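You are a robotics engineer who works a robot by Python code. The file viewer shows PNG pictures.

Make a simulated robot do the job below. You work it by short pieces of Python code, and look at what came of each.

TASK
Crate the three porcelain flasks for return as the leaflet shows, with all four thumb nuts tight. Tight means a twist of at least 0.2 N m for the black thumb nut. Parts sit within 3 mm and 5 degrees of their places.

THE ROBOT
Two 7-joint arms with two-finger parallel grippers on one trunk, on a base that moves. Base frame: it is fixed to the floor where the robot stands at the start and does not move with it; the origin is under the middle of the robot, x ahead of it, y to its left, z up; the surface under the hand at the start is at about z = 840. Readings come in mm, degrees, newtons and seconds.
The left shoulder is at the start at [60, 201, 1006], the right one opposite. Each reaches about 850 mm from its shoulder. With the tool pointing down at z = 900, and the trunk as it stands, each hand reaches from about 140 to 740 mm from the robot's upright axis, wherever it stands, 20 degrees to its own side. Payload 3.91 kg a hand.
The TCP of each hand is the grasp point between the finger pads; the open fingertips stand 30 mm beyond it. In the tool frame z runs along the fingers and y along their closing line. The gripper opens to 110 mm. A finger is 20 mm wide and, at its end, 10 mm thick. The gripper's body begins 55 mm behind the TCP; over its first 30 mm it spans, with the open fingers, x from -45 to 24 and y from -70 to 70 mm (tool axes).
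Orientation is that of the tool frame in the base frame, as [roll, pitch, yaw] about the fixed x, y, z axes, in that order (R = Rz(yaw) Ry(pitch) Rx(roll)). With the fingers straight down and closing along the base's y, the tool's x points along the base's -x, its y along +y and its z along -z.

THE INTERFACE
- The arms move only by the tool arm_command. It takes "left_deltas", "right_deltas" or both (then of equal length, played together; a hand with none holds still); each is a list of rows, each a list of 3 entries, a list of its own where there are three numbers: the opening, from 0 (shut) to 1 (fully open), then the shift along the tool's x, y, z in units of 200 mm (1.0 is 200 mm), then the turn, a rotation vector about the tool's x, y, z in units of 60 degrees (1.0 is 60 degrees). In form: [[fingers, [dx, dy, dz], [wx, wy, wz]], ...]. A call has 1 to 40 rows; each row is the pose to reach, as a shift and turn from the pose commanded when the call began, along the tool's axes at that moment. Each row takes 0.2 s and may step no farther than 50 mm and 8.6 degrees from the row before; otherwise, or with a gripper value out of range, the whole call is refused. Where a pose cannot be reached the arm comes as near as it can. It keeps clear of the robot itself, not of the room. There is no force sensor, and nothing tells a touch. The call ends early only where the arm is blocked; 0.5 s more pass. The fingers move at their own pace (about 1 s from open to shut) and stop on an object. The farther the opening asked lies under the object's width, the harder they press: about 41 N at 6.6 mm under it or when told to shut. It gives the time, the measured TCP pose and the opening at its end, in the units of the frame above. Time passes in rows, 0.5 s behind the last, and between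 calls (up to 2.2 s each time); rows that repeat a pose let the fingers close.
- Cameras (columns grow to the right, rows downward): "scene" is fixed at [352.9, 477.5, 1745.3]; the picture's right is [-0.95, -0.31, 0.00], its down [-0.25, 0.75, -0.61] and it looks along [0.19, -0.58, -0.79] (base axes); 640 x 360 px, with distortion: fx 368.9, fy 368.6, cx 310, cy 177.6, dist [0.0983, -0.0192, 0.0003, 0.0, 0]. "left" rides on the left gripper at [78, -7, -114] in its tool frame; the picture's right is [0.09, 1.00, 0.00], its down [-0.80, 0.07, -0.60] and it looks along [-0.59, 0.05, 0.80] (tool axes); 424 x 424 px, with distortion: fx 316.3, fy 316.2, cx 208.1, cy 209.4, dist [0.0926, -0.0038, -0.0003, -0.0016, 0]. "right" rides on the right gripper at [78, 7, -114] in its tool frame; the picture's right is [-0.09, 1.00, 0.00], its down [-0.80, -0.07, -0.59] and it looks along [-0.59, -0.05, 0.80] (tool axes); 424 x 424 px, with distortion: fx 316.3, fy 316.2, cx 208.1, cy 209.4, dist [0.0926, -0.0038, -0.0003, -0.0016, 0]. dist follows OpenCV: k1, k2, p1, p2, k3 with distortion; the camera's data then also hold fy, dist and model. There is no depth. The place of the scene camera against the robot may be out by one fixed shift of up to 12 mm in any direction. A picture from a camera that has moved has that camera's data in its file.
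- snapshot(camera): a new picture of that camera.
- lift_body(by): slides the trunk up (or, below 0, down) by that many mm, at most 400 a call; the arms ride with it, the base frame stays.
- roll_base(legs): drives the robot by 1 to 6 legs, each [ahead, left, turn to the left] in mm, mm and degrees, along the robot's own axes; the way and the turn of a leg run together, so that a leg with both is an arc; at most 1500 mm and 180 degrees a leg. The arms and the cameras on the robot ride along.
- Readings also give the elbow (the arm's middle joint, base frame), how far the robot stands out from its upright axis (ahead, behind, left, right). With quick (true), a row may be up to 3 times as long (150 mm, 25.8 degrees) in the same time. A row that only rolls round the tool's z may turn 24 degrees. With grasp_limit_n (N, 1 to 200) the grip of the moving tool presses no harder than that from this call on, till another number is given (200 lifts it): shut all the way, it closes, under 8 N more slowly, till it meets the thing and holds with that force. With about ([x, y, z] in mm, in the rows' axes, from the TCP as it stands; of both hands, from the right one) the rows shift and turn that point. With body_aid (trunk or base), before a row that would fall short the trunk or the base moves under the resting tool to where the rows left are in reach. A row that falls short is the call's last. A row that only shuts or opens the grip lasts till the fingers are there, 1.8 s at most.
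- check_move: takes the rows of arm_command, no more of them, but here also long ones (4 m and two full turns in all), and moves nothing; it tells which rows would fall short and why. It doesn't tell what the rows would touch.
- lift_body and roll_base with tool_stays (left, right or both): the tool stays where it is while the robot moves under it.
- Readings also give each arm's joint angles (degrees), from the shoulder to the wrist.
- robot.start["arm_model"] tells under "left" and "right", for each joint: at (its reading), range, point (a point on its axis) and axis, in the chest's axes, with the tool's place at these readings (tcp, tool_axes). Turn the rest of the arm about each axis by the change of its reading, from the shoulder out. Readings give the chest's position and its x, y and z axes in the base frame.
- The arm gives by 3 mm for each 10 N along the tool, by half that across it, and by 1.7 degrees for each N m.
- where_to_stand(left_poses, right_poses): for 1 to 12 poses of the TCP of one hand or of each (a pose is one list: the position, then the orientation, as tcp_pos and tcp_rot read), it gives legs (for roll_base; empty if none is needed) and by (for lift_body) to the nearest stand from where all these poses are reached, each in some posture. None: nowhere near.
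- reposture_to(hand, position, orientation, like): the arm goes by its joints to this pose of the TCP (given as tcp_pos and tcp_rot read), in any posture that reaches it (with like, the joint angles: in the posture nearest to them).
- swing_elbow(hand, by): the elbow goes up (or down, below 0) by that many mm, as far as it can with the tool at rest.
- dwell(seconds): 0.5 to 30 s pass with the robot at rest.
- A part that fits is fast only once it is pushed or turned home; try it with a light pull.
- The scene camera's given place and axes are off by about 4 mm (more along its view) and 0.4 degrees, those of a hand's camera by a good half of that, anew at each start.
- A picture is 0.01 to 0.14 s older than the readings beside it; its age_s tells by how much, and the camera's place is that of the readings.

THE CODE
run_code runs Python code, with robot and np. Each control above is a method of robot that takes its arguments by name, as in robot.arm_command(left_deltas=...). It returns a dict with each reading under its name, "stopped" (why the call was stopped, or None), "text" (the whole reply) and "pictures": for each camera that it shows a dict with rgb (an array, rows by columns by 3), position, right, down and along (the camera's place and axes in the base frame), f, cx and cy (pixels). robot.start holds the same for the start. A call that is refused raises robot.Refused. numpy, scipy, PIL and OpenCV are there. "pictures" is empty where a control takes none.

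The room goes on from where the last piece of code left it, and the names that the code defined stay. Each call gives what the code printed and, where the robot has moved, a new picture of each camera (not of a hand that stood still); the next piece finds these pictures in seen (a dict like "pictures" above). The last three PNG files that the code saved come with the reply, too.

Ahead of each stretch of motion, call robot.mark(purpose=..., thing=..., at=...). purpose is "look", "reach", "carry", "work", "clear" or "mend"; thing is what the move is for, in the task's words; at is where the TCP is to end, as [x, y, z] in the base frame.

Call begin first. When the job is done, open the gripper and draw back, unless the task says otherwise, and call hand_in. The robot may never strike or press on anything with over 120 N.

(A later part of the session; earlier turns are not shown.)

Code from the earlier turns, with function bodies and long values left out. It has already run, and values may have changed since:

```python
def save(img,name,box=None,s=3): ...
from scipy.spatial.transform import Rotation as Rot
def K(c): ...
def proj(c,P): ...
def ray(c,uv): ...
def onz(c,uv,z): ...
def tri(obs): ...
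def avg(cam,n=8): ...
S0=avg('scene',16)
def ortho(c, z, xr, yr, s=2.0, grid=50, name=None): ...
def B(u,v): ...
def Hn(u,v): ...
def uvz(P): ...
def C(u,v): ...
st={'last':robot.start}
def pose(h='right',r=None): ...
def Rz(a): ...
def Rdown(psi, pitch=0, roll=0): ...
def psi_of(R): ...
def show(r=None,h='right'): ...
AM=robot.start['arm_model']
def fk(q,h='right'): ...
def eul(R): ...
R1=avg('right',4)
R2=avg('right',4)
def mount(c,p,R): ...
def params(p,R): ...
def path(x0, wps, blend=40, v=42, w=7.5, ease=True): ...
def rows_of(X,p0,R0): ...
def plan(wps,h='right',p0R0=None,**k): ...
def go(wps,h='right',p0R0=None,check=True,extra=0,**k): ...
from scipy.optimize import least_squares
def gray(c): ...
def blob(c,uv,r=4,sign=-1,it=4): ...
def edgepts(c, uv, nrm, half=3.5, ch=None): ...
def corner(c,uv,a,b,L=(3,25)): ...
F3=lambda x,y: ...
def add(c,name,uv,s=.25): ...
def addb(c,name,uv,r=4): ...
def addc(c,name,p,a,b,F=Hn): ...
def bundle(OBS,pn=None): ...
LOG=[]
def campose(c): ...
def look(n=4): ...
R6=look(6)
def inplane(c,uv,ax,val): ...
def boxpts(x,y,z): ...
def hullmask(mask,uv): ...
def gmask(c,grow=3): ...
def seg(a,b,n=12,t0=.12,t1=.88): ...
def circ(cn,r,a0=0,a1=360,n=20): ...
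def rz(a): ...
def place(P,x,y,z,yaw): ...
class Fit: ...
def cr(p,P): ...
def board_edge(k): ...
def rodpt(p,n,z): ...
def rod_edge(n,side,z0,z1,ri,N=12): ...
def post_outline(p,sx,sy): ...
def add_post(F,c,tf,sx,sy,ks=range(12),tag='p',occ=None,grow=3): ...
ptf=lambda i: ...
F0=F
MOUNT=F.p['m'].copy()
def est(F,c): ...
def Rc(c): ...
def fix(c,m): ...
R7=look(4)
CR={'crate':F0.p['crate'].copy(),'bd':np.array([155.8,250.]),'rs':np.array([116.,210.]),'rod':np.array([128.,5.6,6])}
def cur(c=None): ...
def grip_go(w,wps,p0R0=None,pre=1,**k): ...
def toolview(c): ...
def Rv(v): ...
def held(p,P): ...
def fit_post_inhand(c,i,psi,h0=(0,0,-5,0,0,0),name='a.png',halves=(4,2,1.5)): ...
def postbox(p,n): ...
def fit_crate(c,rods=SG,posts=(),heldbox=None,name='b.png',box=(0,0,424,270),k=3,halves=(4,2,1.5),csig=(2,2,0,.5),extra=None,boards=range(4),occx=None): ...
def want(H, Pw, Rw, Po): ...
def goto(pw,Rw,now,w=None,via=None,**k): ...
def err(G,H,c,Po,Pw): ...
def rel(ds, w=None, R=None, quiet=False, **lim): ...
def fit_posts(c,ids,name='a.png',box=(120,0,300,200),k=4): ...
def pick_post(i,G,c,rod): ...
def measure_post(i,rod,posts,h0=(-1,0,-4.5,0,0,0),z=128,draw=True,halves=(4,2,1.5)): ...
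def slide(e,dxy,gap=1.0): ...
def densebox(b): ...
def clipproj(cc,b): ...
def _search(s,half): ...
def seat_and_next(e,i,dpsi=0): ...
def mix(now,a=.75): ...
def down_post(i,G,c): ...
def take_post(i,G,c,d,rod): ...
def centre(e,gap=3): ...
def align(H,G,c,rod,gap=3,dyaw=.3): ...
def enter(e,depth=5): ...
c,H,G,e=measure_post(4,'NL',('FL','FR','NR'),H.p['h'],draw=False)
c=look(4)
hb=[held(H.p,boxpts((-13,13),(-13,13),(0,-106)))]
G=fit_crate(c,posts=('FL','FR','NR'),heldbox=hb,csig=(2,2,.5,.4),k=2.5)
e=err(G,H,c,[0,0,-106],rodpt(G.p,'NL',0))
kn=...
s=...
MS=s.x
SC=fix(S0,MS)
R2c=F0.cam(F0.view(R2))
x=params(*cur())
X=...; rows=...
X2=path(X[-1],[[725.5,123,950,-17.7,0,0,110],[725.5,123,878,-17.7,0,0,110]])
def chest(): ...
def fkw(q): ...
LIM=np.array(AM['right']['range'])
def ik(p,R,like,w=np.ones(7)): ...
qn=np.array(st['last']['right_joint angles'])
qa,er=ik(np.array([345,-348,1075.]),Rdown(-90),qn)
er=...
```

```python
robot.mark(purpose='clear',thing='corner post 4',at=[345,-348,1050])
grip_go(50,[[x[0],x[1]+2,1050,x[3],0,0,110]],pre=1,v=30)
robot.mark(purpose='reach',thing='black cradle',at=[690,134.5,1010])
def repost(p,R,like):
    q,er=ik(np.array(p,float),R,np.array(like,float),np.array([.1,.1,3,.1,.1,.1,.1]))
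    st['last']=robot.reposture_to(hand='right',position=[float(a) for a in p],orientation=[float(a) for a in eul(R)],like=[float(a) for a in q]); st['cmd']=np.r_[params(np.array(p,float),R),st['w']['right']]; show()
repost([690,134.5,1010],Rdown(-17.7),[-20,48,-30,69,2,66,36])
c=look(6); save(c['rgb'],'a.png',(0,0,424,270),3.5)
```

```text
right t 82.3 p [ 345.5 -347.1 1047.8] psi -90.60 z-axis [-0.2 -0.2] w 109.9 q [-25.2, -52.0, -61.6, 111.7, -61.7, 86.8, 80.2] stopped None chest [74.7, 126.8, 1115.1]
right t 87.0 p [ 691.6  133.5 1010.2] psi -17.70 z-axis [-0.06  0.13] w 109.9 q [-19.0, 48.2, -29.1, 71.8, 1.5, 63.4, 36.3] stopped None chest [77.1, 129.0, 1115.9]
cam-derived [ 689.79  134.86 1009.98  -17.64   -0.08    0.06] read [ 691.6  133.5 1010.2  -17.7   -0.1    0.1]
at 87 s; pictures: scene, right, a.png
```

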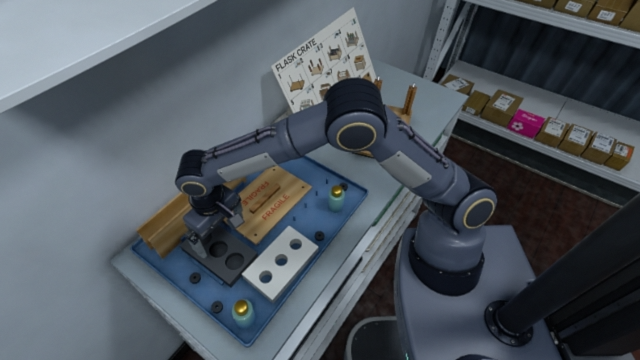

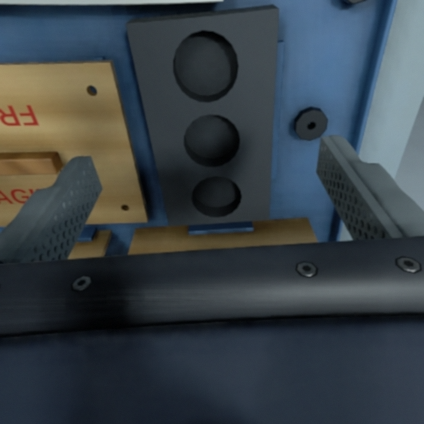

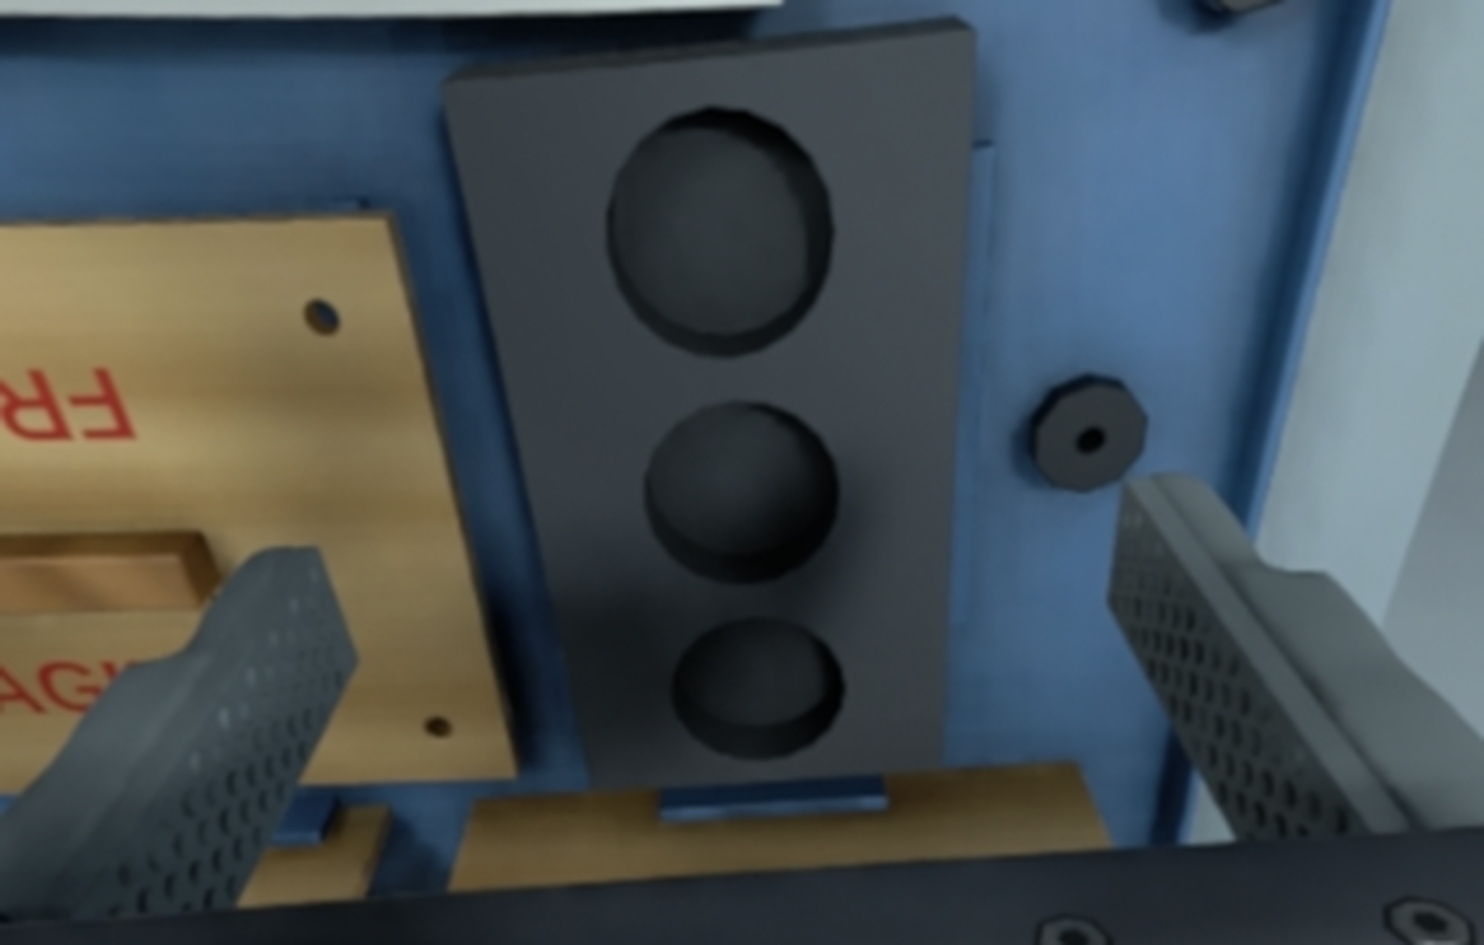

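```python
RC=c
def rect_edge(tf,dim,k,z=lambda p:0,n=20,t=(.05,.95)):
    o=[(-1,-1),(1,-1),(1,1),(-1,1),(-1,-1)]
    return lambda p,cc:tf(p,seg([o[k][0]*p[dim][0]/2,o[k][1]*p[dim][1]/2,z(p)],[o[k+1][0]*p[dim][0]/2,o[k+1][1]*p[dim][1]/2,z(p)],n,*t))
def foam_edges(G,c,tf,dim,ks=range(4),holes=(-1,0,1),**kw):
    for k in ks: G.edge(c,rect_edge(tf,dim,k),tag='e%d'%k,**kw)
    for j in holes: G.edge(c,(lambda j:lambda p,cc:tf(p,circ([j*p[dim][2],0,0],p[dim][3],n=24)))(j),tag='h%d'%j,**kw)
G=Fit(); G.view(RC); G.view(R2,1,.05)
G.par('K',[725.5,123,867,-17.7],[4,4,5,2]); G.par('kd',[180,101,58,23,24,14],[5,3,2,2,4,4])
ktf=lambda p,P:place(P,*p['K'])
foam_edges(G,RC,ktf,'kd',thr=1.5); foam_edges(G,R2,ktf,'kd',ks=(0,2,3),thr=1.5)
G.par('Ld',[672.5,-68,858,-19.3],[4,4,5,2]); G.par('ld',[250,156,210,116],[4,3,.5,.3]); ltf=lambda p,P:place(np.array(P,float)@rz(90).T,*p['Ld'])
hp=lambda a,b:(lambda p:ltf(p,[a*p['ld'][2]/2,b*p['ld'][3]/2,0]))
for cc_,a,b,uv,r_ in ((RC,1,1,Hn(322,317),7),(RC,1,-1,Hn(438,726),5),(R2,1,1,Hn(740,540),4),(R2,1,-1,Hn(612,707),4),(R2,-1,1,Hn(307,254),5),(R2,-1,-1,Hn(209,480),4)):
    G.point(cc_,hp(a,b),blob(cc_,uv,r_),.7)
for k in (0,1,2): G.edge(RC,rect_edge(ltf,'ld',k,n=30),tag='l%d'%k)
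for k in (0,1,3): G.edge(R2,rect_edge(ltf,'ld',k,n=30),tag='l%d'%k)
for n,v,a,b in (('nut4',[751,206,855],Hn(1091,439),Hn(968,764)),):
    G.par(n,v,5); G.point(RC,lambda p:p['nut4'],blob(RC,a,7)); G.point(R2,lambda p:p['nut4'],blob(R2,b,3))
G.solve((5,3,2,1.5))
G.edge(RC,rect_edge(ktf,'kd',3,z=lambda p:-p['kd'][4]),tag='bot',thr=1.5)
for j in (-1,0,1): G.edge(RC,(lambda j:lambda p,cc:ktf(p,circ([j*p['kd'][2],0,-p['kd'][5]],p['kd'][3],-40,40,8)))(j),tag='pb',thr=1)
G.solve((2.5,1.5)); G.report(edges=True); G.draw(RC,'a.png',(60,0,340,250),4.5,1.6); GK=G
```

```text
e0 [-0.11 -0.45  0.63  0.   -0.03  0.04] +- [0.6  0.59 0.6  0.05 0.05 0.05]
e1 [-0.02  0.88 -1.21 -0.01  0.01 -0.06] +- [0.68 0.68 0.78 0.05 0.05 0.05]
K [726.17 124.23 867.74 -17.86] +- [0.74 0.61 1.04 0.07]
kd [180.36 104.37  58.05  23.99  26.02  17.18] +- [0.6  0.36 0.2  0.1  1.24 0.27]
Ld [672.83 -66.52 858.99 -19.6 ] +- [0.7  0.74 1.04 0.12]
ld [248.92 155.01 209.72 115.95] +- [0.63 0.5  0.44 0.28]
nut4 [751.27 207.74 855.37] +- [1.09 0.74 1.78]
0e0[20]0.04 0e1[20]-0.03 0e2[20]-0.01 0e3[20]0.03 0h-1[24]-0.08 0h0[24]-0.01 0h1[24]0.03 1e0[20]-0.05 1e2[19]0.04 1e3[19]0.01 1h-1[24]0.09 1h0[24]0.09 1h1[24]0.13 0l0[6]-0.02 0l1[30]-0.03 0l2[9]0.07 1l0[22]0.04 1l1[30]-0.05 1l3[30]0.07 0bot[20]-0.01 0pb[8]-0.07 0pb[8]0.05 0pb[8]0.02
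at 87 s; pictures: a.png
```

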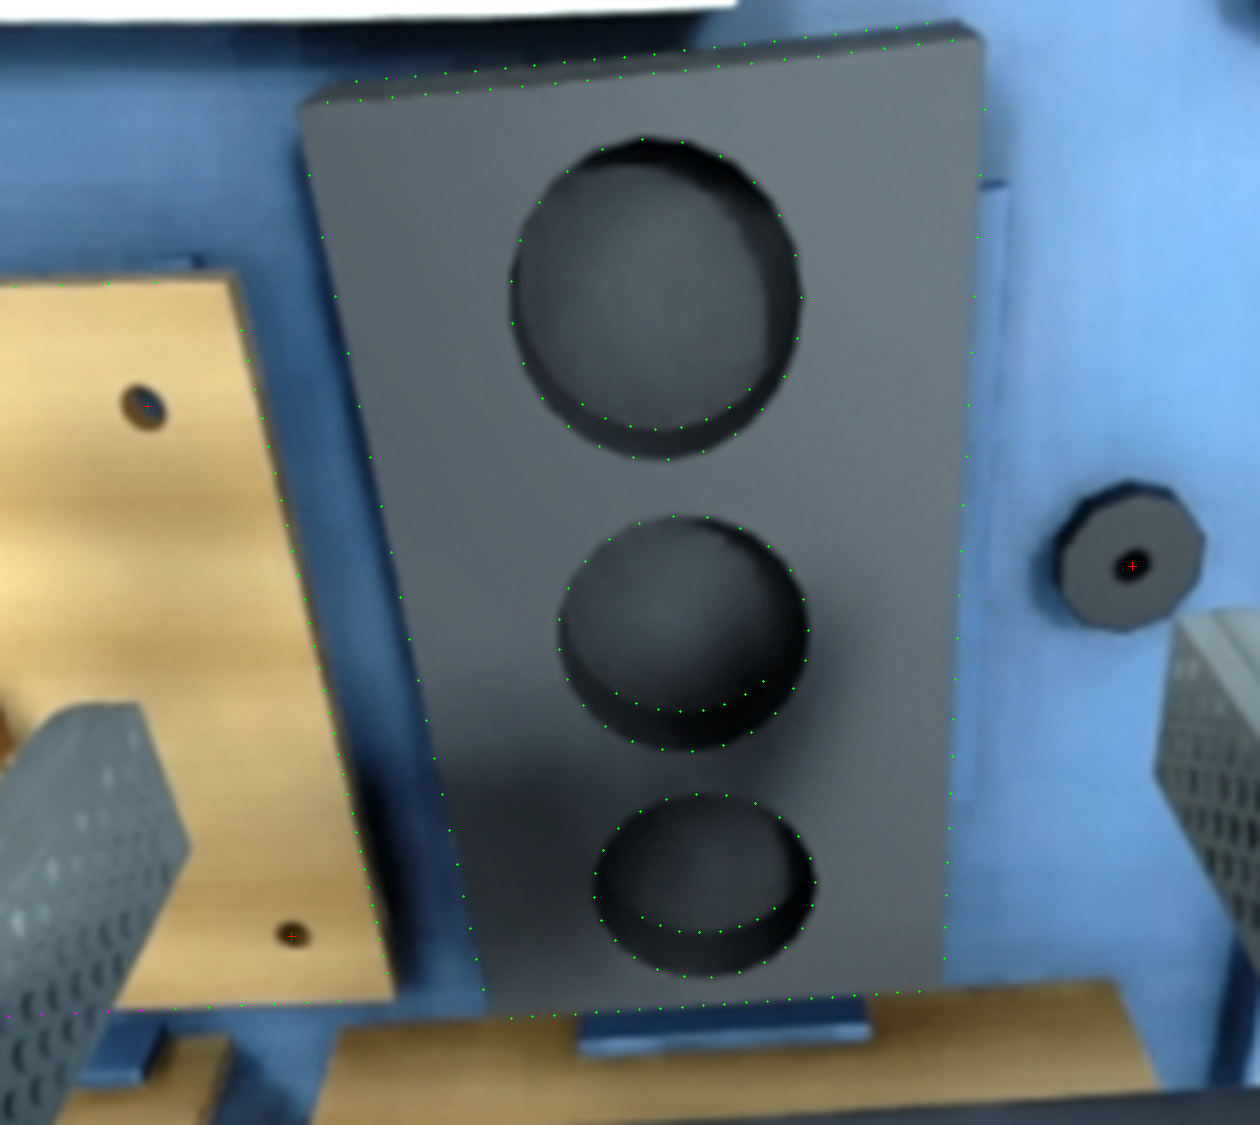

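```python
KD=G.p['kd'].copy(); Kp=G.p['K'].copy()
robot.mark(purpose='reach',thing='black cradle',at=[float(Kp[0]),float(Kp[1]),884])
go([[Kp[0],Kp[1],945,Kp[3],0,0,110],[Kp[0],Kp[1],906,Kp[3],0,0,110]],p0R0=mix(est(G,RC),.5),v=28,blend=30)
def fit_foam(c,Kp,KD,name='a.png',ks=range(4),zs=.7,halves=(5,2.5,1.5),thr=1.5,holes=(-1,0,1)):
    G=Fit(); G.view(c); G.par('K',Kp,[2,2,zs,1]); G.par('kd',KD,0); foam_edges(G,c,ktf,'kd',ks=ks,thr=thr,holes=holes); G.solve(halves); G.report(edges=True)
    if name: G.draw(c,name,k=3,gain=1.3)
    p,R=est(G,c); print('centre in tool',R.T@(G.p['K'][:3]-p),'yaw',G.p['K'][3],'hand',params(p,R)); return G
c=look(4); G=fit_foam(c,Kp,KD)
```

```text
right t 88.6 p [725.3 122.8 905.8] psi -17.70 z-axis [-0.19  0.06] w 109.9 q [-10.1, 60.8, -26.5, 65.5, 3.6, 55.4, 32.9] stopped None chest [77.4, 129.1, 1115.9]
cam-derived [725.01 123.89 905.56 -17.69  -0.11  -0.11] read [725.3 122.8 905.8 -17.7  -0.2   0. ]
e0 [ 0.   -0.66  0.75  0.    0.    0.  ] +- [0.66 0.61 0.56 0.05 0.05 0.05]
K [726.79 123.95 868.73 -17.86] +- [0.68 0.68 0.5  0.08]
0e0[15]0.08 0e2[15]0.05 0h-1[16]-0.21 0h0[24]-0.31 0h1[12]0.08
centre in tool [-1.85  0.66 35.82] yaw -17.862623800701872 hand [724.92 123.93 904.56 -17.69  -0.12  -0.11]
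at 89 s; pictures: scene, right, a.png
```

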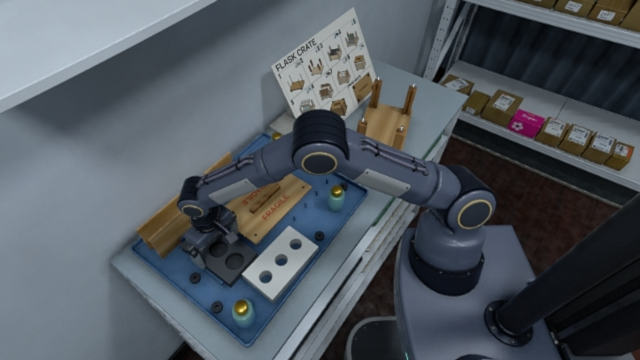

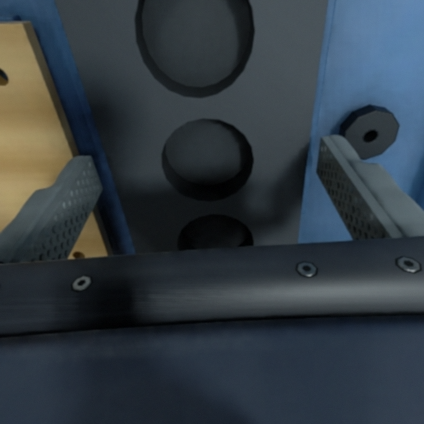

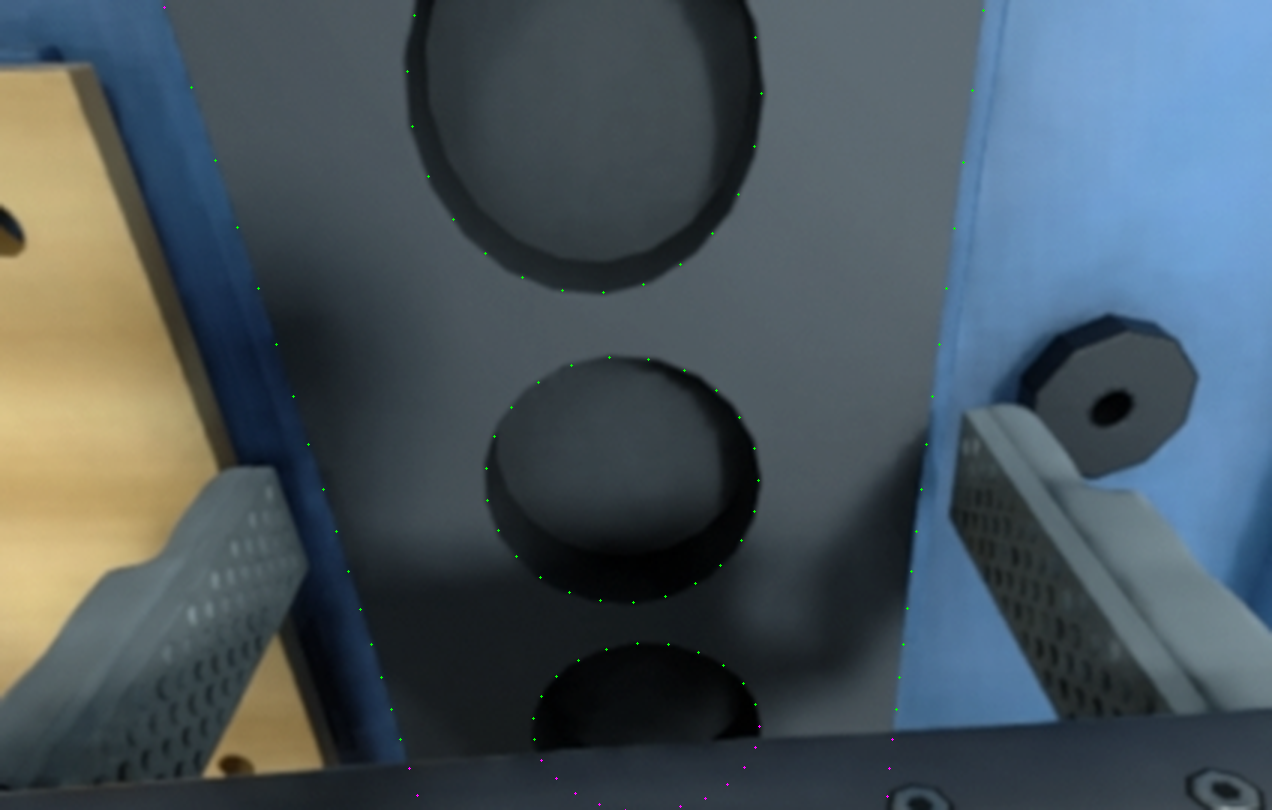

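```python
dd=np.array([campose(k)[1].T@(k['tcp'][0]-campose(k)[0]) for k in LOG]); db=np.array([k['tcp'][0]-campose(k)[0] for k in LOG]); print('tool',dd.mean(0),dd.std(0),'base',db.mean(0),db.std(0),len(dd))
p,R=est(G,c); d=G.p['K'][:3]+[0,0,15]-p; print(d)
rel([[d[0]*.7,d[1]*.7,-3,-.15],[d[0],d[1],-9,-.15],[d[0],d[1],-16,-.15],[d[0],d[1],d[2],-.15]],R=R)
c=look(4); G=fit_foam(c,G.p['K'],KD,name=None)
p,R=est(G,c); x=params(p,R); st['w']['right']=110
WP=[[x[0]-3,x[1]+1,1030,x[3],0,0,0],[600,-90,1075,-45,0,0,0],[420,-420,1075,-88,0,0,0],[401.3,-456.7,1020,-90.2,0,0,0]]
X,rows=plan(WP,p0R0=(p,R),blend=[35,100,30]); print(len(rows),robot.check_move(right_deltas=rows)['text'])
```

```text
tool [ 0.08  0.84 -0.24] [0.95 0.97 0.61] base [ 1.01 -0.01  0.24] [0.9  0.85 0.61] 32
[  1.87   0.02 -20.83]
right t 89.8 p [726.6 124.5 886.3] psi -18.20 z-axis [-0.22 -0.03] w 109.9 q [-9.0, 63.1, -26.2, 64.6, 4.0, 53.8, 33.2] stopped None chest [77.4, 129.1, 1115.9]
cam-derived [727.49 123.01 884.08 -18.18  -0.09  -0.09] read [726.6 124.5 886.3 -18.2  -0.2  -0.1]
e0 [ 0.08  0.03 -0.19 -0.   -0.   -0.  ] +- [0.66 0.61 0.56 0.05 0.05 0.05]
K [727.23 123.03 868.56 -17.86] +- [0.67 0.67 0.5  0.09]
0e0[10]0.12 0e2[9]0.08 0h-1[16]-0.24 0h0[24]-0.40 0h1[7]0.05
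centre in tool [ 0.15 -0.13 15.7 ] yaw -17.863515785288776 hand [727.44 123.11 884.26 -18.18  -0.09  -0.09]
22 every row is in reach
at 90 s; pictures: scene, right
```

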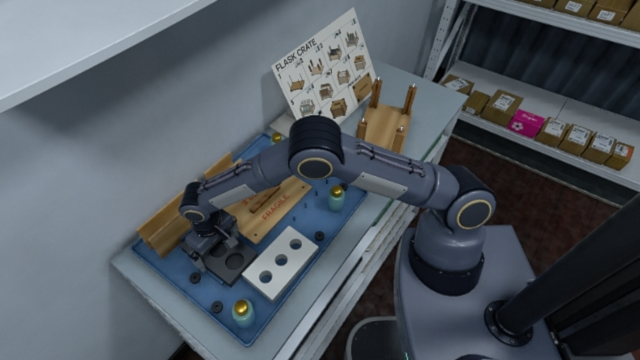

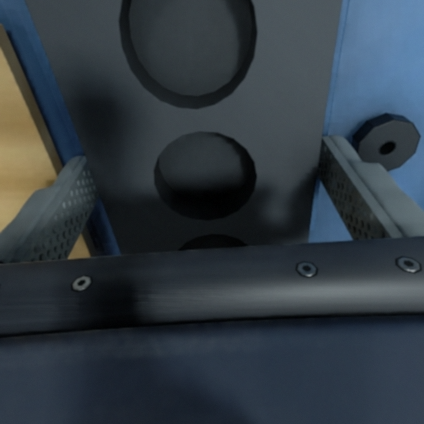

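```python
robot.mark(purpose='carry',thing='black cradle',at=[401.3,-456.7,906])
grip_go(0,[[x[0]-2,x[1]+.7,1020,x[3],0,0,0]],p0R0=(p,R),pre=2,v=30,grasp_limit_n=25)
def fit_foam_inhand(c,KD,h0,name='a.png',halves=(5,2.5,1.5),thr=1.5,holes=(-1,0,1)):
    G=Fit(); t=toolview(c); G.view(t,0,0); G.par('kd',KD,0); G.par('h',h0,[2,2,1,.5,3,1]); G.par('R0',Rdown(0).T.ravel(),0)
    foam_edges(G,t,held,'kd',ks=(0,2),thr=thr,holes=holes); G.solve(halves); G.report(edges=True)
    if name: G.draw(t,name,k=3,gain=1.3)
    return G
c=look(4); H=fit_foam_inhand(c,KD,[0,0,15.7,0,0,0])
```

```text
right t 92.4 p [ 727.3  123.2 1022.3] psi -18.20 z-axis [-0.13 -0.06] w 102.8 q [-14.5, 51.4, -27.9, 61.3, 1.6, 69.4, 34.7] stopped None chest [77.3, 129.1, 1115.9]
cam-derived [ 726.42  124.09 1021.18  -18.18   -0.01    0.03] read [ 727.3  123.2 1022.3  -18.2   -0.1   -0.1]
h [-0.3   0.03 15.94 -0.15 -0.22 -0.23] +- [0.1  0.07 0.11 0.23 0.12 0.07]
0e0[9]0.16 0e2[8]0.09 0h-1[16]-0.31 0h0[24]-0.43 0h1[7]0.00
at 92 s; pictures: scene, right, a.png
```

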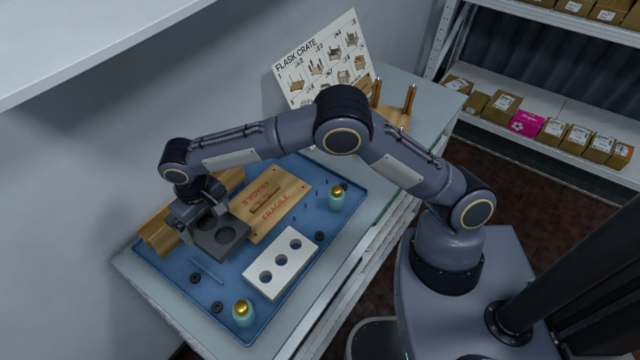

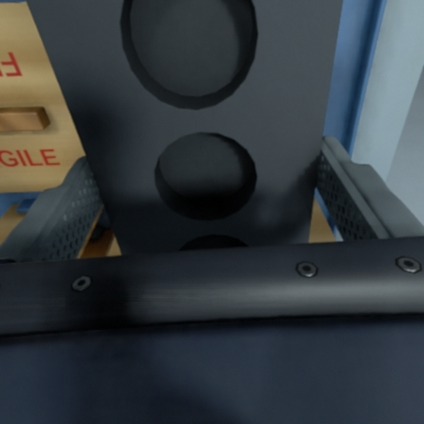

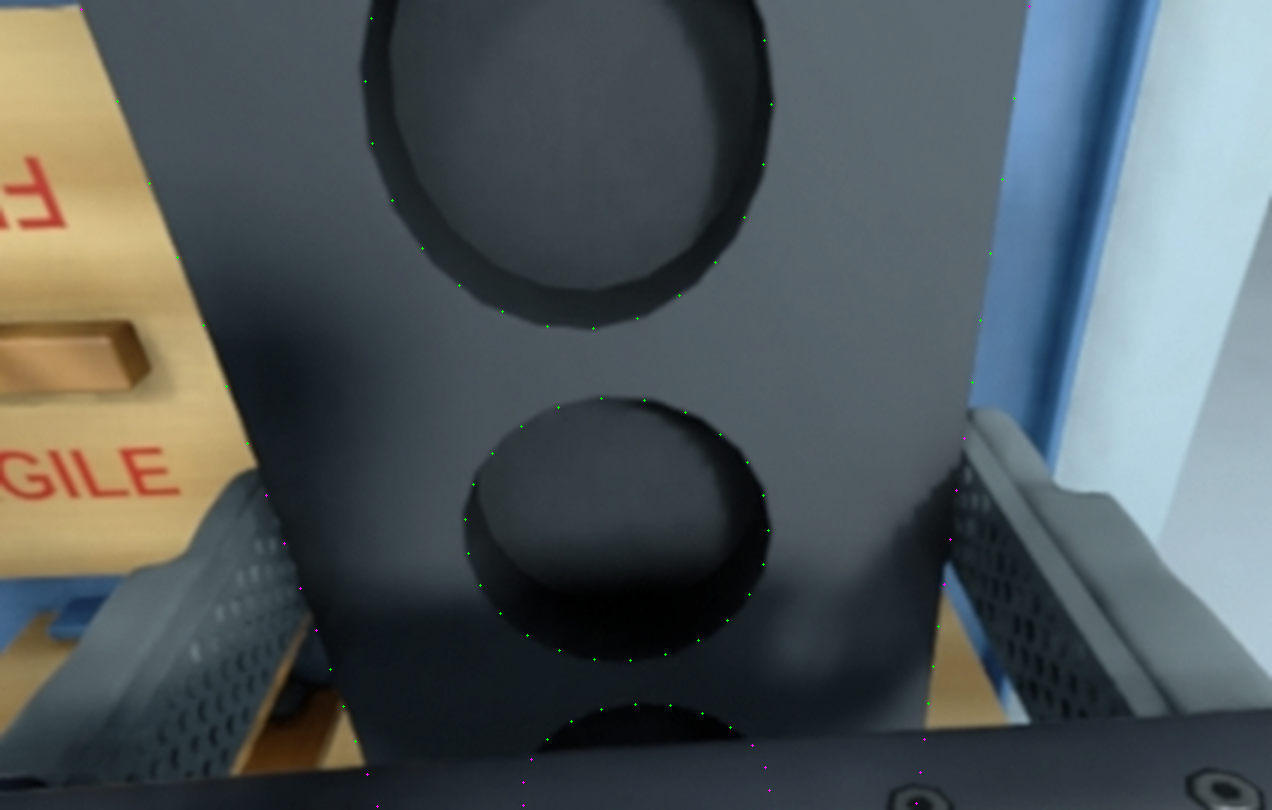

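```python
def foam_target(H,ztop,Cc=None):
    Cc=CR['crate'] if Cc is None else Cc
    return want(H,np.array([Cc[0],Cc[1],ztop]),rz(Cc[3]-90),[0,0,0])
pw,Rw=foam_target(H,1030); xw=params(pw,Rw); print(xw)
go([[640,-30,1075,-38,0,0,0],[410,-440,1075,-88,0,0,0],[*xw,0]],p0R0=cur(),blend=[100,25])
c=look(6); H=fit_foam_inhand(c,KD,H.p['h'],name=None); S4=avg('scene',4)
save(c['rgb'],'a.png',(0,0,424,270),2.5); save(S4['rgb'],'b.png',(330,40,450,180),7)
```

```text
[ 401.32 -456.46 1045.94  -90.43   -0.22   -0.15]
right t 96.9 p [ 401.4 -456.6 1043.8] psi -90.10 z-axis [-0.1  0.4] w 102.8 q [40.2, 22.2, -60.8, 84.3, 23.6, 65.4, 8.6] stopped None chest [75.8, 127.1, 1116.1]
cam-derived [ 400.7  -457.01 1042.62  -90.15   -0.29   -0.1 ] read [ 401.4 -456.6 1043.8  -90.1   -0.4   -0.1]
h [-0.31  0.06 16.1  -0.11  0.02 -0.23] +- [0.09 0.07 0.11 0.22 0.12 0.07]
0e0[9]0.04 0e2[8]0.06 0h-1[13]-0.16 0h0[24]-0.42 0h1[7]0.02
at 97 s; pictures: scene, right, a.png, b.png
```

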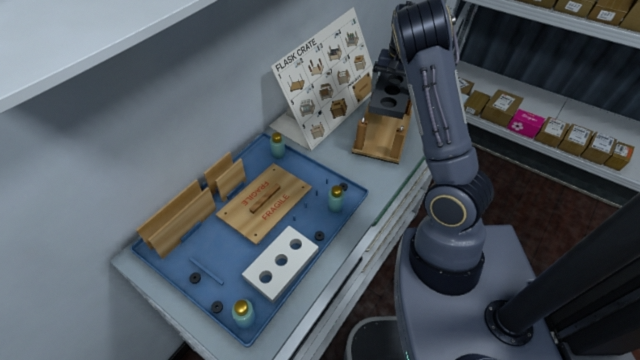

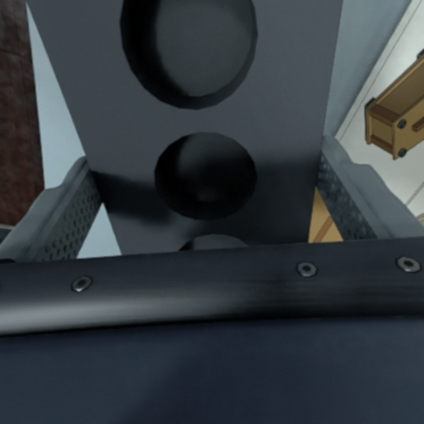

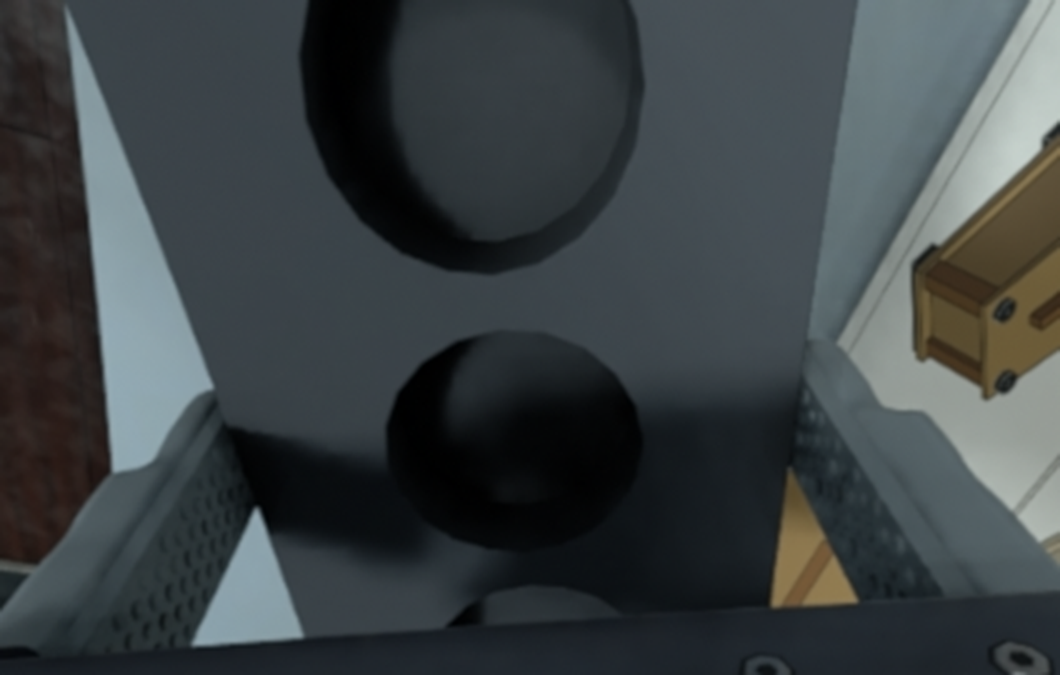

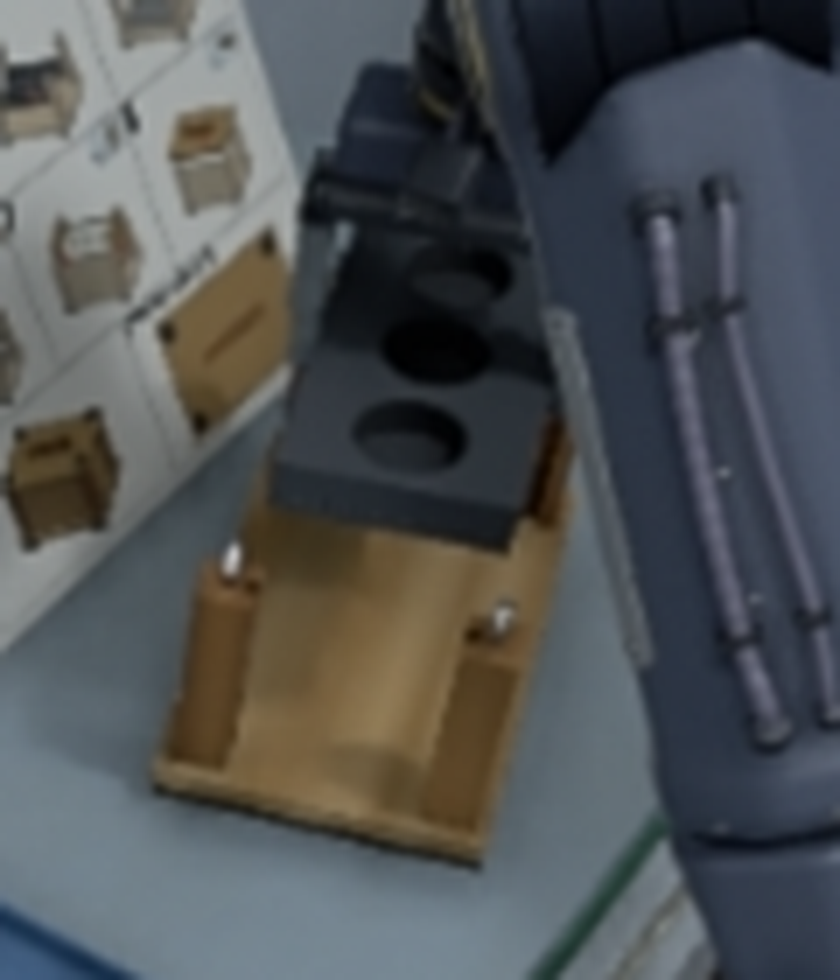

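```python
def foam_err(H,c,now=None):
    p,R=now or cur(c); ce=p+R@H.p['h'][:3]; Ro=R@Rv(H.p['h'][3:])@H.p['R0'].reshape(3,3)
    e=ce-np.r_[CR['crate'][:2],0]; yaw=np.degrees(np.arctan2(Ro[1,0],Ro[0,0]))+90-CR['crate'][3]; print('centre err/top z',e,'yaw err %.2f'%yaw,'tilt',np.degrees(Ro[:2,2])); return e,yaw
e,yw=foam_err(H,c)
rel([[-e[0]*.6,-e[1]*.6,-8,-yw],[-e[0],-e[1],-18,-yw],[-e[0],-e[1],-25,-yw],[-e[0],-e[1],-27,-yw]])
c=look(2); e,yw=foam_err(H,c)
```

```text
centre err/top z [  -0.29   -0.37 1026.99] yaw err 0.29 tilt [-0.01 -0.36]
right t 98.2 p [ 403.3 -456.  1017.2] psi -90.70 z-axis [-0.1  0.4] w 102.8 q [42.2, 24.9, -59.0, 86.1, 26.1, 62.0, 7.6] stopped None chest [75.9, 127.0, 1116.1]
cam-derived [ 401.28 -457.45 1016.91  -90.73   -0.38   -0.16] read [ 403.3 -456.  1017.2  -90.7   -0.4   -0.1]
centre err/top z [   0.81   -0.37 1000.92] yaw err -0.30 tilt [ 0.02 -0.41]
at 98 s; pictures: scene, right
```

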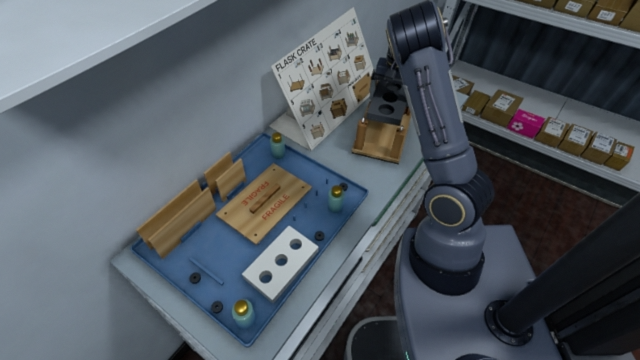

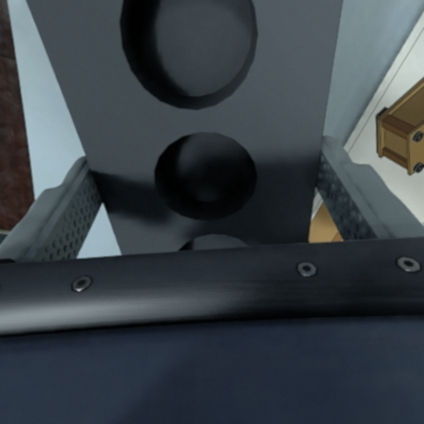

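```python
rel([[-.2,.2,-3,.15],[-.3,.3,-6,.15],[-.3,.3,-9,.15],[-.3,.3,-12,.15],[-.3,.3,-15,.15]])
c=look(4); H2=fit_foam_inhand(c,KD,H.p['h'],name=None); e,yw=foam_err(H2,c)
```

```text
right t 99.5 p [ 403.  -455.7 1002.8] psi -90.70 z-axis [-0.09  0.5 ] w 102.8 q [43.2, 26.2, -57.9, 87.0, 27.4, 60.1, 6.8] stopped None chest [75.9, 127.0, 1116.1]
cam-derived [ 401.63 -455.34 1001.46  -90.62   -0.34   -0.17] read [ 403.  -455.7 1002.8  -90.7   -0.5   -0.1]
h [-0.3   0.04 16.07 -0.18  0.01 -0.24] +- [0.09 0.07 0.11 0.22 0.12 0.07]
0e0[9]0.06 0e2[8]0.06 0h-1[15]-0.36 0h0[24]-0.57 0h1[7]0.03
centre err/top z [  0.88   1.03 985.93] yaw err -0.21 tilt [-0.04 -0.41]
at 100 s; pictures: scene, right
```

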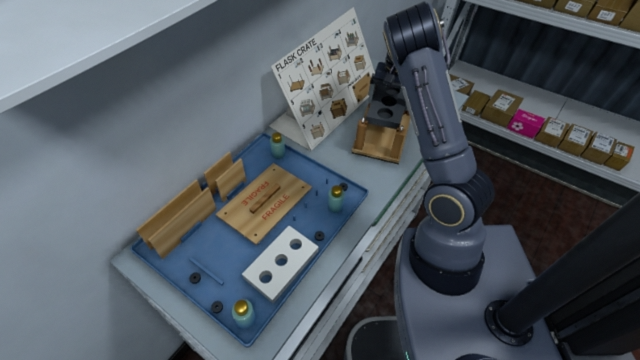

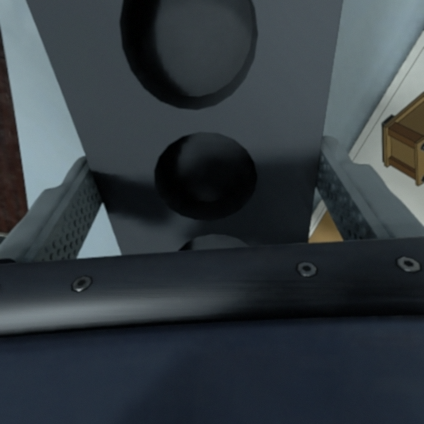

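```python
zs=np.r_[7,20,36,52,68,80,88,91.5]
rel([[-.4*min(1,z/30),-.5*min(1,z/30),-z] for z in zs])
c=look(6); H2=fit_foam_inhand(c,KD,H.p['h'],name=None); e,yw=foam_err(H2,c)
hb=[held(H2.p,boxpts((-90,90),(-52,52),(0,-25)))]
G=fit_crate(c,rods=(),heldbox=hb,csig=(1,1,.5,.3),k=3)
p,R=est(G,c); ce=p+R@H2.p['h'][:3]; print('vs board',ce-G.p['crate'][:3],psi_of(R)+90+.23-G.p['crate'][3])
```

```text
right t 101.5 p [ 402.2 -454.2  910.8] psi -90.70 z-axis [-0.1  0.4] w 102.8 q [51.3, 35.8, -49.8, 89.4, 36.0, 49.7, 0.8] stopped None chest [75.9, 126.9, 1116.1]
cam-derived [ 401.23 -456.14  910.07  -90.6    -0.34   -0.22] read [ 402.2 -454.2  910.8  -90.7   -0.4   -0.1]
h [-0.34  0.03 16.11 -0.16 -0.11 -0.31] +- [0.09 0.07 0.11 0.23 0.12 0.06]
0e0[10]0.05 0e2[8]0.01 0h-1[15]-0.34 0h0[24]-0.45 0h1[7]0.04
centre err/top z [  0.3    1.1  894.25] yaw err -0.13 tilt [ 0.01 -0.25]
crate [ 400.99 -456.7   864.78   -0.32] +- [0.59 1.   0.41 0.11]
e0 [ 0.15  0.12 -0.19 -0.01  0.01 -0.  ] +- [0.58 0.62 0.53 0.05 0.05 0.05]
0b1[7]-0.10 0b3[10]-0.01
vs board [ 0.38  0.29 29.42] -0.0542706451691104
at 102 s; pictures: scene, right, b.png
```

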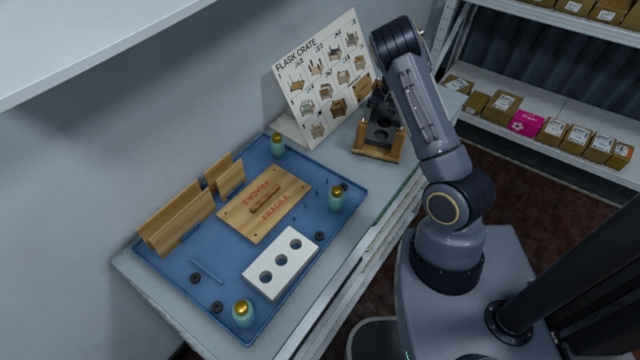

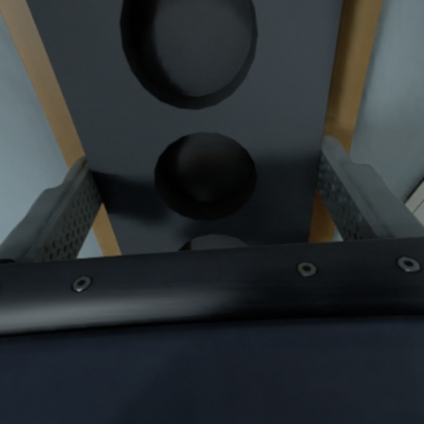

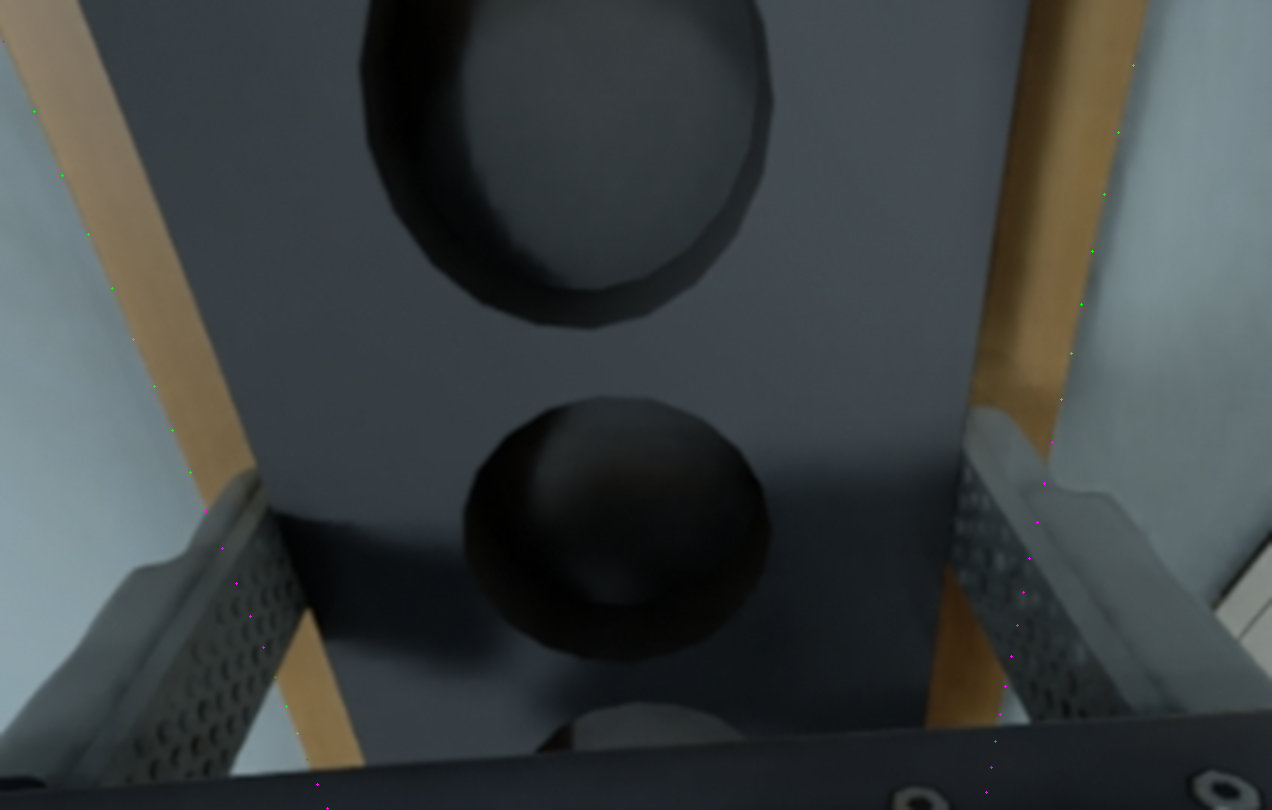

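```python
rel([[-.2,-.3,-2.5],[-.3,-.6,-4.6]])
c=look(2); e,yw=foam_err(H2,c)
R6c=F0.cam(F0.view(R6)); R1c=F0.cam(F0.view(R1)); R7c=fix(R7,MOUNT)
print('capB',tri([(R6c,Hn(200,125)),(SC,B(1134,403))]))
for nm,uv in (('A',B(657,986)),('B',B(1134,403)),('C',B(834,137))): print(nm,onz(SC,[uv],935))
x=params(*cur())
robot.mark(purpose='reach',thing='first porcelain flask',at=[470,-113,1010])
grip_go(110,[[x[0],x[1],935,x[3],0,0,110],[x[0],x[1],1055,x[3],0,0,110],[462,-140,1055,-90,0,0,80],[470,-113,1010,-90,0,0,72]],pre=1,blend=[5,25,30])
c=look(6); save(c['rgb'],'a.png',(100,20,320,240),5)
```

```text
right t 102.3 p [ 402.3 -457.7  907.4] psi -90.70 z-axis [-0.1  0.2] w 102.8 q [51.8, 36.3, -49.4, 89.3, 36.4, 49.1, 0.5] stopped None chest [75.9, 127.1, 1116.1]
cam-derived [ 401.36 -456.39  905.96  -90.65   -0.26   -0.13] read [ 402.3 -457.7  907.4  -90.7   -0.2   -0.1]
centre err/top z [  0.43  -0.49 890.43] yaw err -0.16 tilt [-0.05 -0.12]
capB (array([ 471.48, -115.28,  927.57]), [array([ 0.3, -0.9]), array([ 0.1, -0.1])])
A [[585.64 259.71 935.  ]]
B [[ 470.73 -109.63  935.  ]]
C [[ 701.15 -247.23  935.  ]]
right t 106.9 p [ 467.5 -111.8 1011.4] psi -89.90 z-axis [0.3 0. ] w 71.8 q [-8.9, 0.2, -36.6, 127.2, -25.0, 45.5, 99.3] stopped None chest [76.3, 128.9, 1116.5]
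cam-derived [ 465.28 -112.34 1010.93  -89.9     0.11    0.23] read [ 467.5 -111.8 1011.4  -89.9   -0.     0.3]
at 107 s; pictures: scene, right, a.png
```

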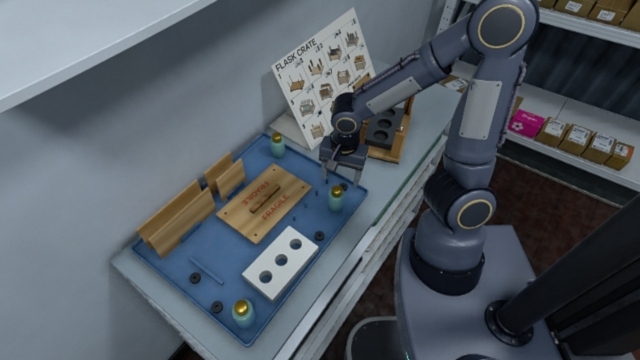

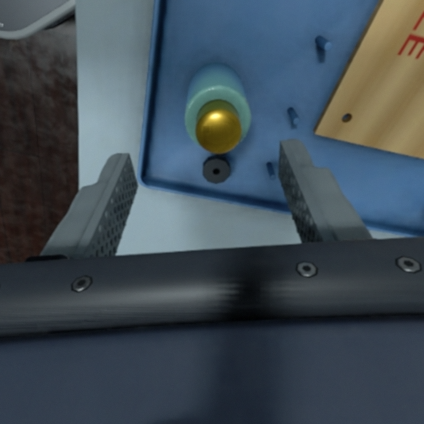

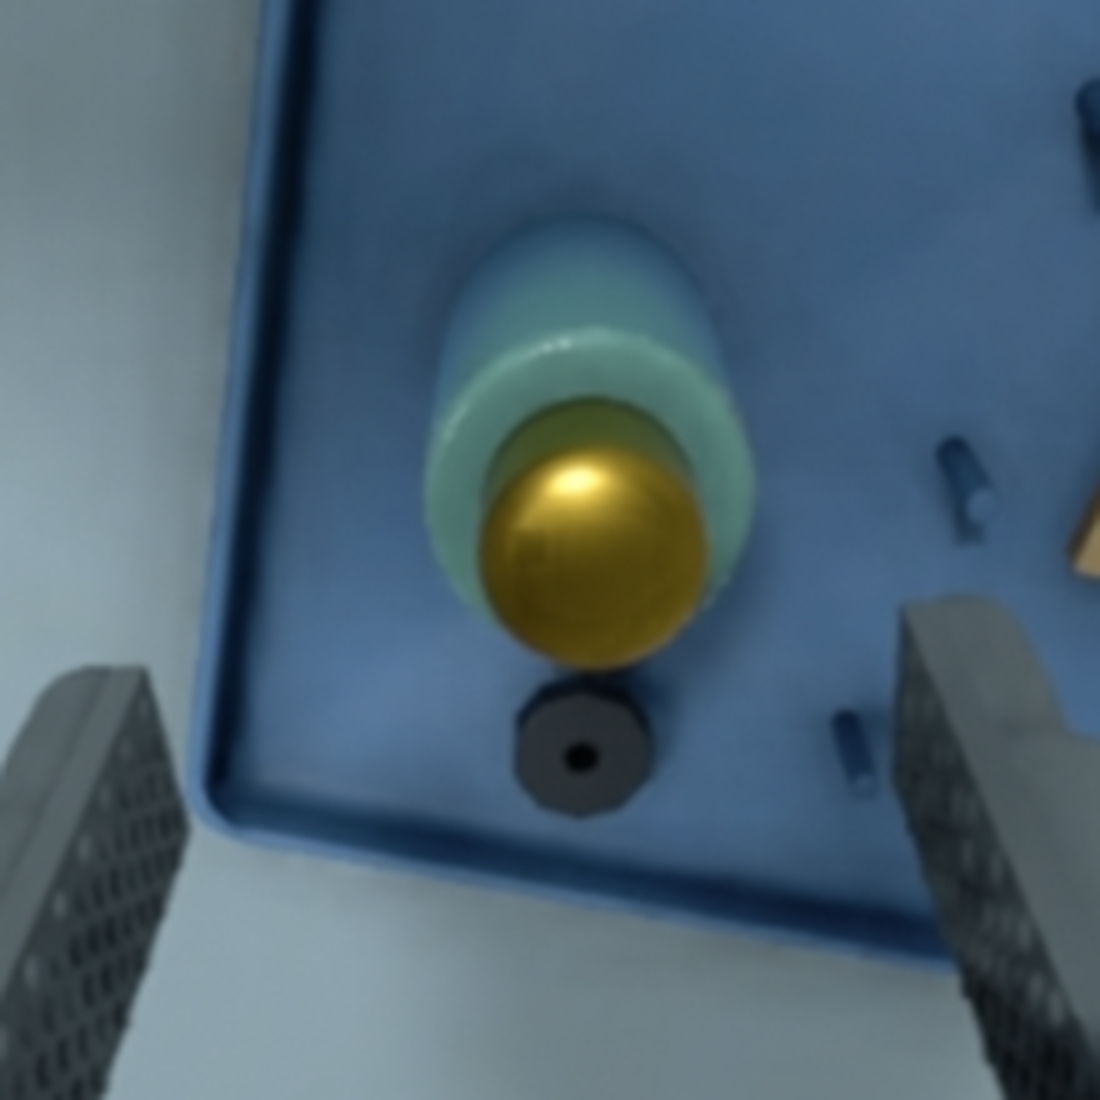

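```python
RF=c
def arc(cn,r,cc,a0,a1,n=12):
    d=cc['position']-cn; ph=np.degrees(np.arctan2(d[1],d[0])); return circ(cn,r,ph+a0,ph+a1,n)
def sil(cn,r,cc,s_,z0,z1,n=8):
    d=cc['position']-cn; ph=np.arctan2(d[1],d[0])+s_*np.arccos(min(1,r/np.hypot(*d[:2]))); o=np.array([cn[0]+r*np.cos(ph),cn[1]+r*np.sin(ph)])
    return seg([*o,z0],[*o,z1],n,0,1)
def flask_edges(G,c,n='f',side=True,cap=True,sh=True):
    C_=lambda p,dz:np.array([p[n][0],p[n][1],p[n][2]+dz])     # p[n][2] = shoulder height
    capbox=lambda p:[np.r_[circ(C_(p,0),p['fd'][1]),circ(C_(p,p['fd'][2]),p['fd'][1])]]
    if cap:
        G.edge(c,lambda p,cc:arc(C_(p,p['fd'][2]),p['fd'][1],cc,100,260,14),tag='cap')
        G.edge(c,lambda p,cc:arc(C_(p,p['fd'][3]),p['fd'][1],cc,-65,65,10),tag='capbase')
    if sh: G.edge(c,lambda p,cc:arc(C_(p,0),p['fd'][0],cc,90,270,30),tag='sh',occ=capbox)
    if side:
        for s_ in (-1,1): G.edge(c,(lambda s_:lambda p,cc:sil(C_(p,0),p['fd'][0],cc,s_,p[n][2]-25,p[n][2]-2))(s_),tag='side',thr=1.5)
G=Fit(); G.par('f',[471.5,-113.5,912],[4,4,8]); G.par('fd',[23,14.5,20,2],[2,2,6,4])
for v in (RF,R6,R7,R1): flask_edges(G,v)
for v,uv,r_ in ((RF,(100+581/5-.5,20+757/5-.5),5),(R6,Hn(505,409),7),(R1,Hn(936,422),4)): G.point(v,lambda p:p['nut1'],blob(v,uv,r_))
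G.par('nut1',F0.p['nut1'],1)
G.solve((7,4,2.5,1.5)); G.report(edges=True); G.draw(RF,'a.png',(160,40,280,190),6); G.draw(R6,'b.png',(0,0,150,100),6)
```

```text
f [ 472.57 -115.9   908.79] +- [0.37 0.36 0.69]
fd [22.33 14.98 22.17  3.05] +- [0.08 0.14 0.47 0.53]
e0 [-0.32 -0.6   0.44 -0.01 -0.01  0.  ] +- [0.4  0.42 0.56 0.05 0.05 0.05]
e1 [ 0.36  0.13 -0.14  0.    0.02  0.  ] +- [0.42 0.42 0.52 0.05 0.05 0.05]
e2 [-0.22  0.47 -0.42 -0.02  0.   -0.  ] +- [0.42 0.41 0.49 0.05 0.05 0.05]
e3 [ 0.16 -0.07 -0.04  0.    0.    0.  ] +- [0.5  0.51 0.64 0.05 0.04 0.05]
nut1 [ 467.92 -187.28  855.75] +- [0.38 0.41 0.69]
0cap[14]0.52 0capbase[10]0.41 0sh[10]-0.98 0side[8]0.29 0side[8]-0.28 1cap[8]-0.01 1capbase[7]-0.41 1sh[6]0.13 1side[7]-0.89 2cap[3]-0.15 2capbase[9]0.00 2sh[4]0.36 2side[5]-0.10 3capbase[10]-0.11 3sh[6]-0.20 3side[7]-0.25 3side[5]0.28
at 107 s; pictures: a.png, b.png
```

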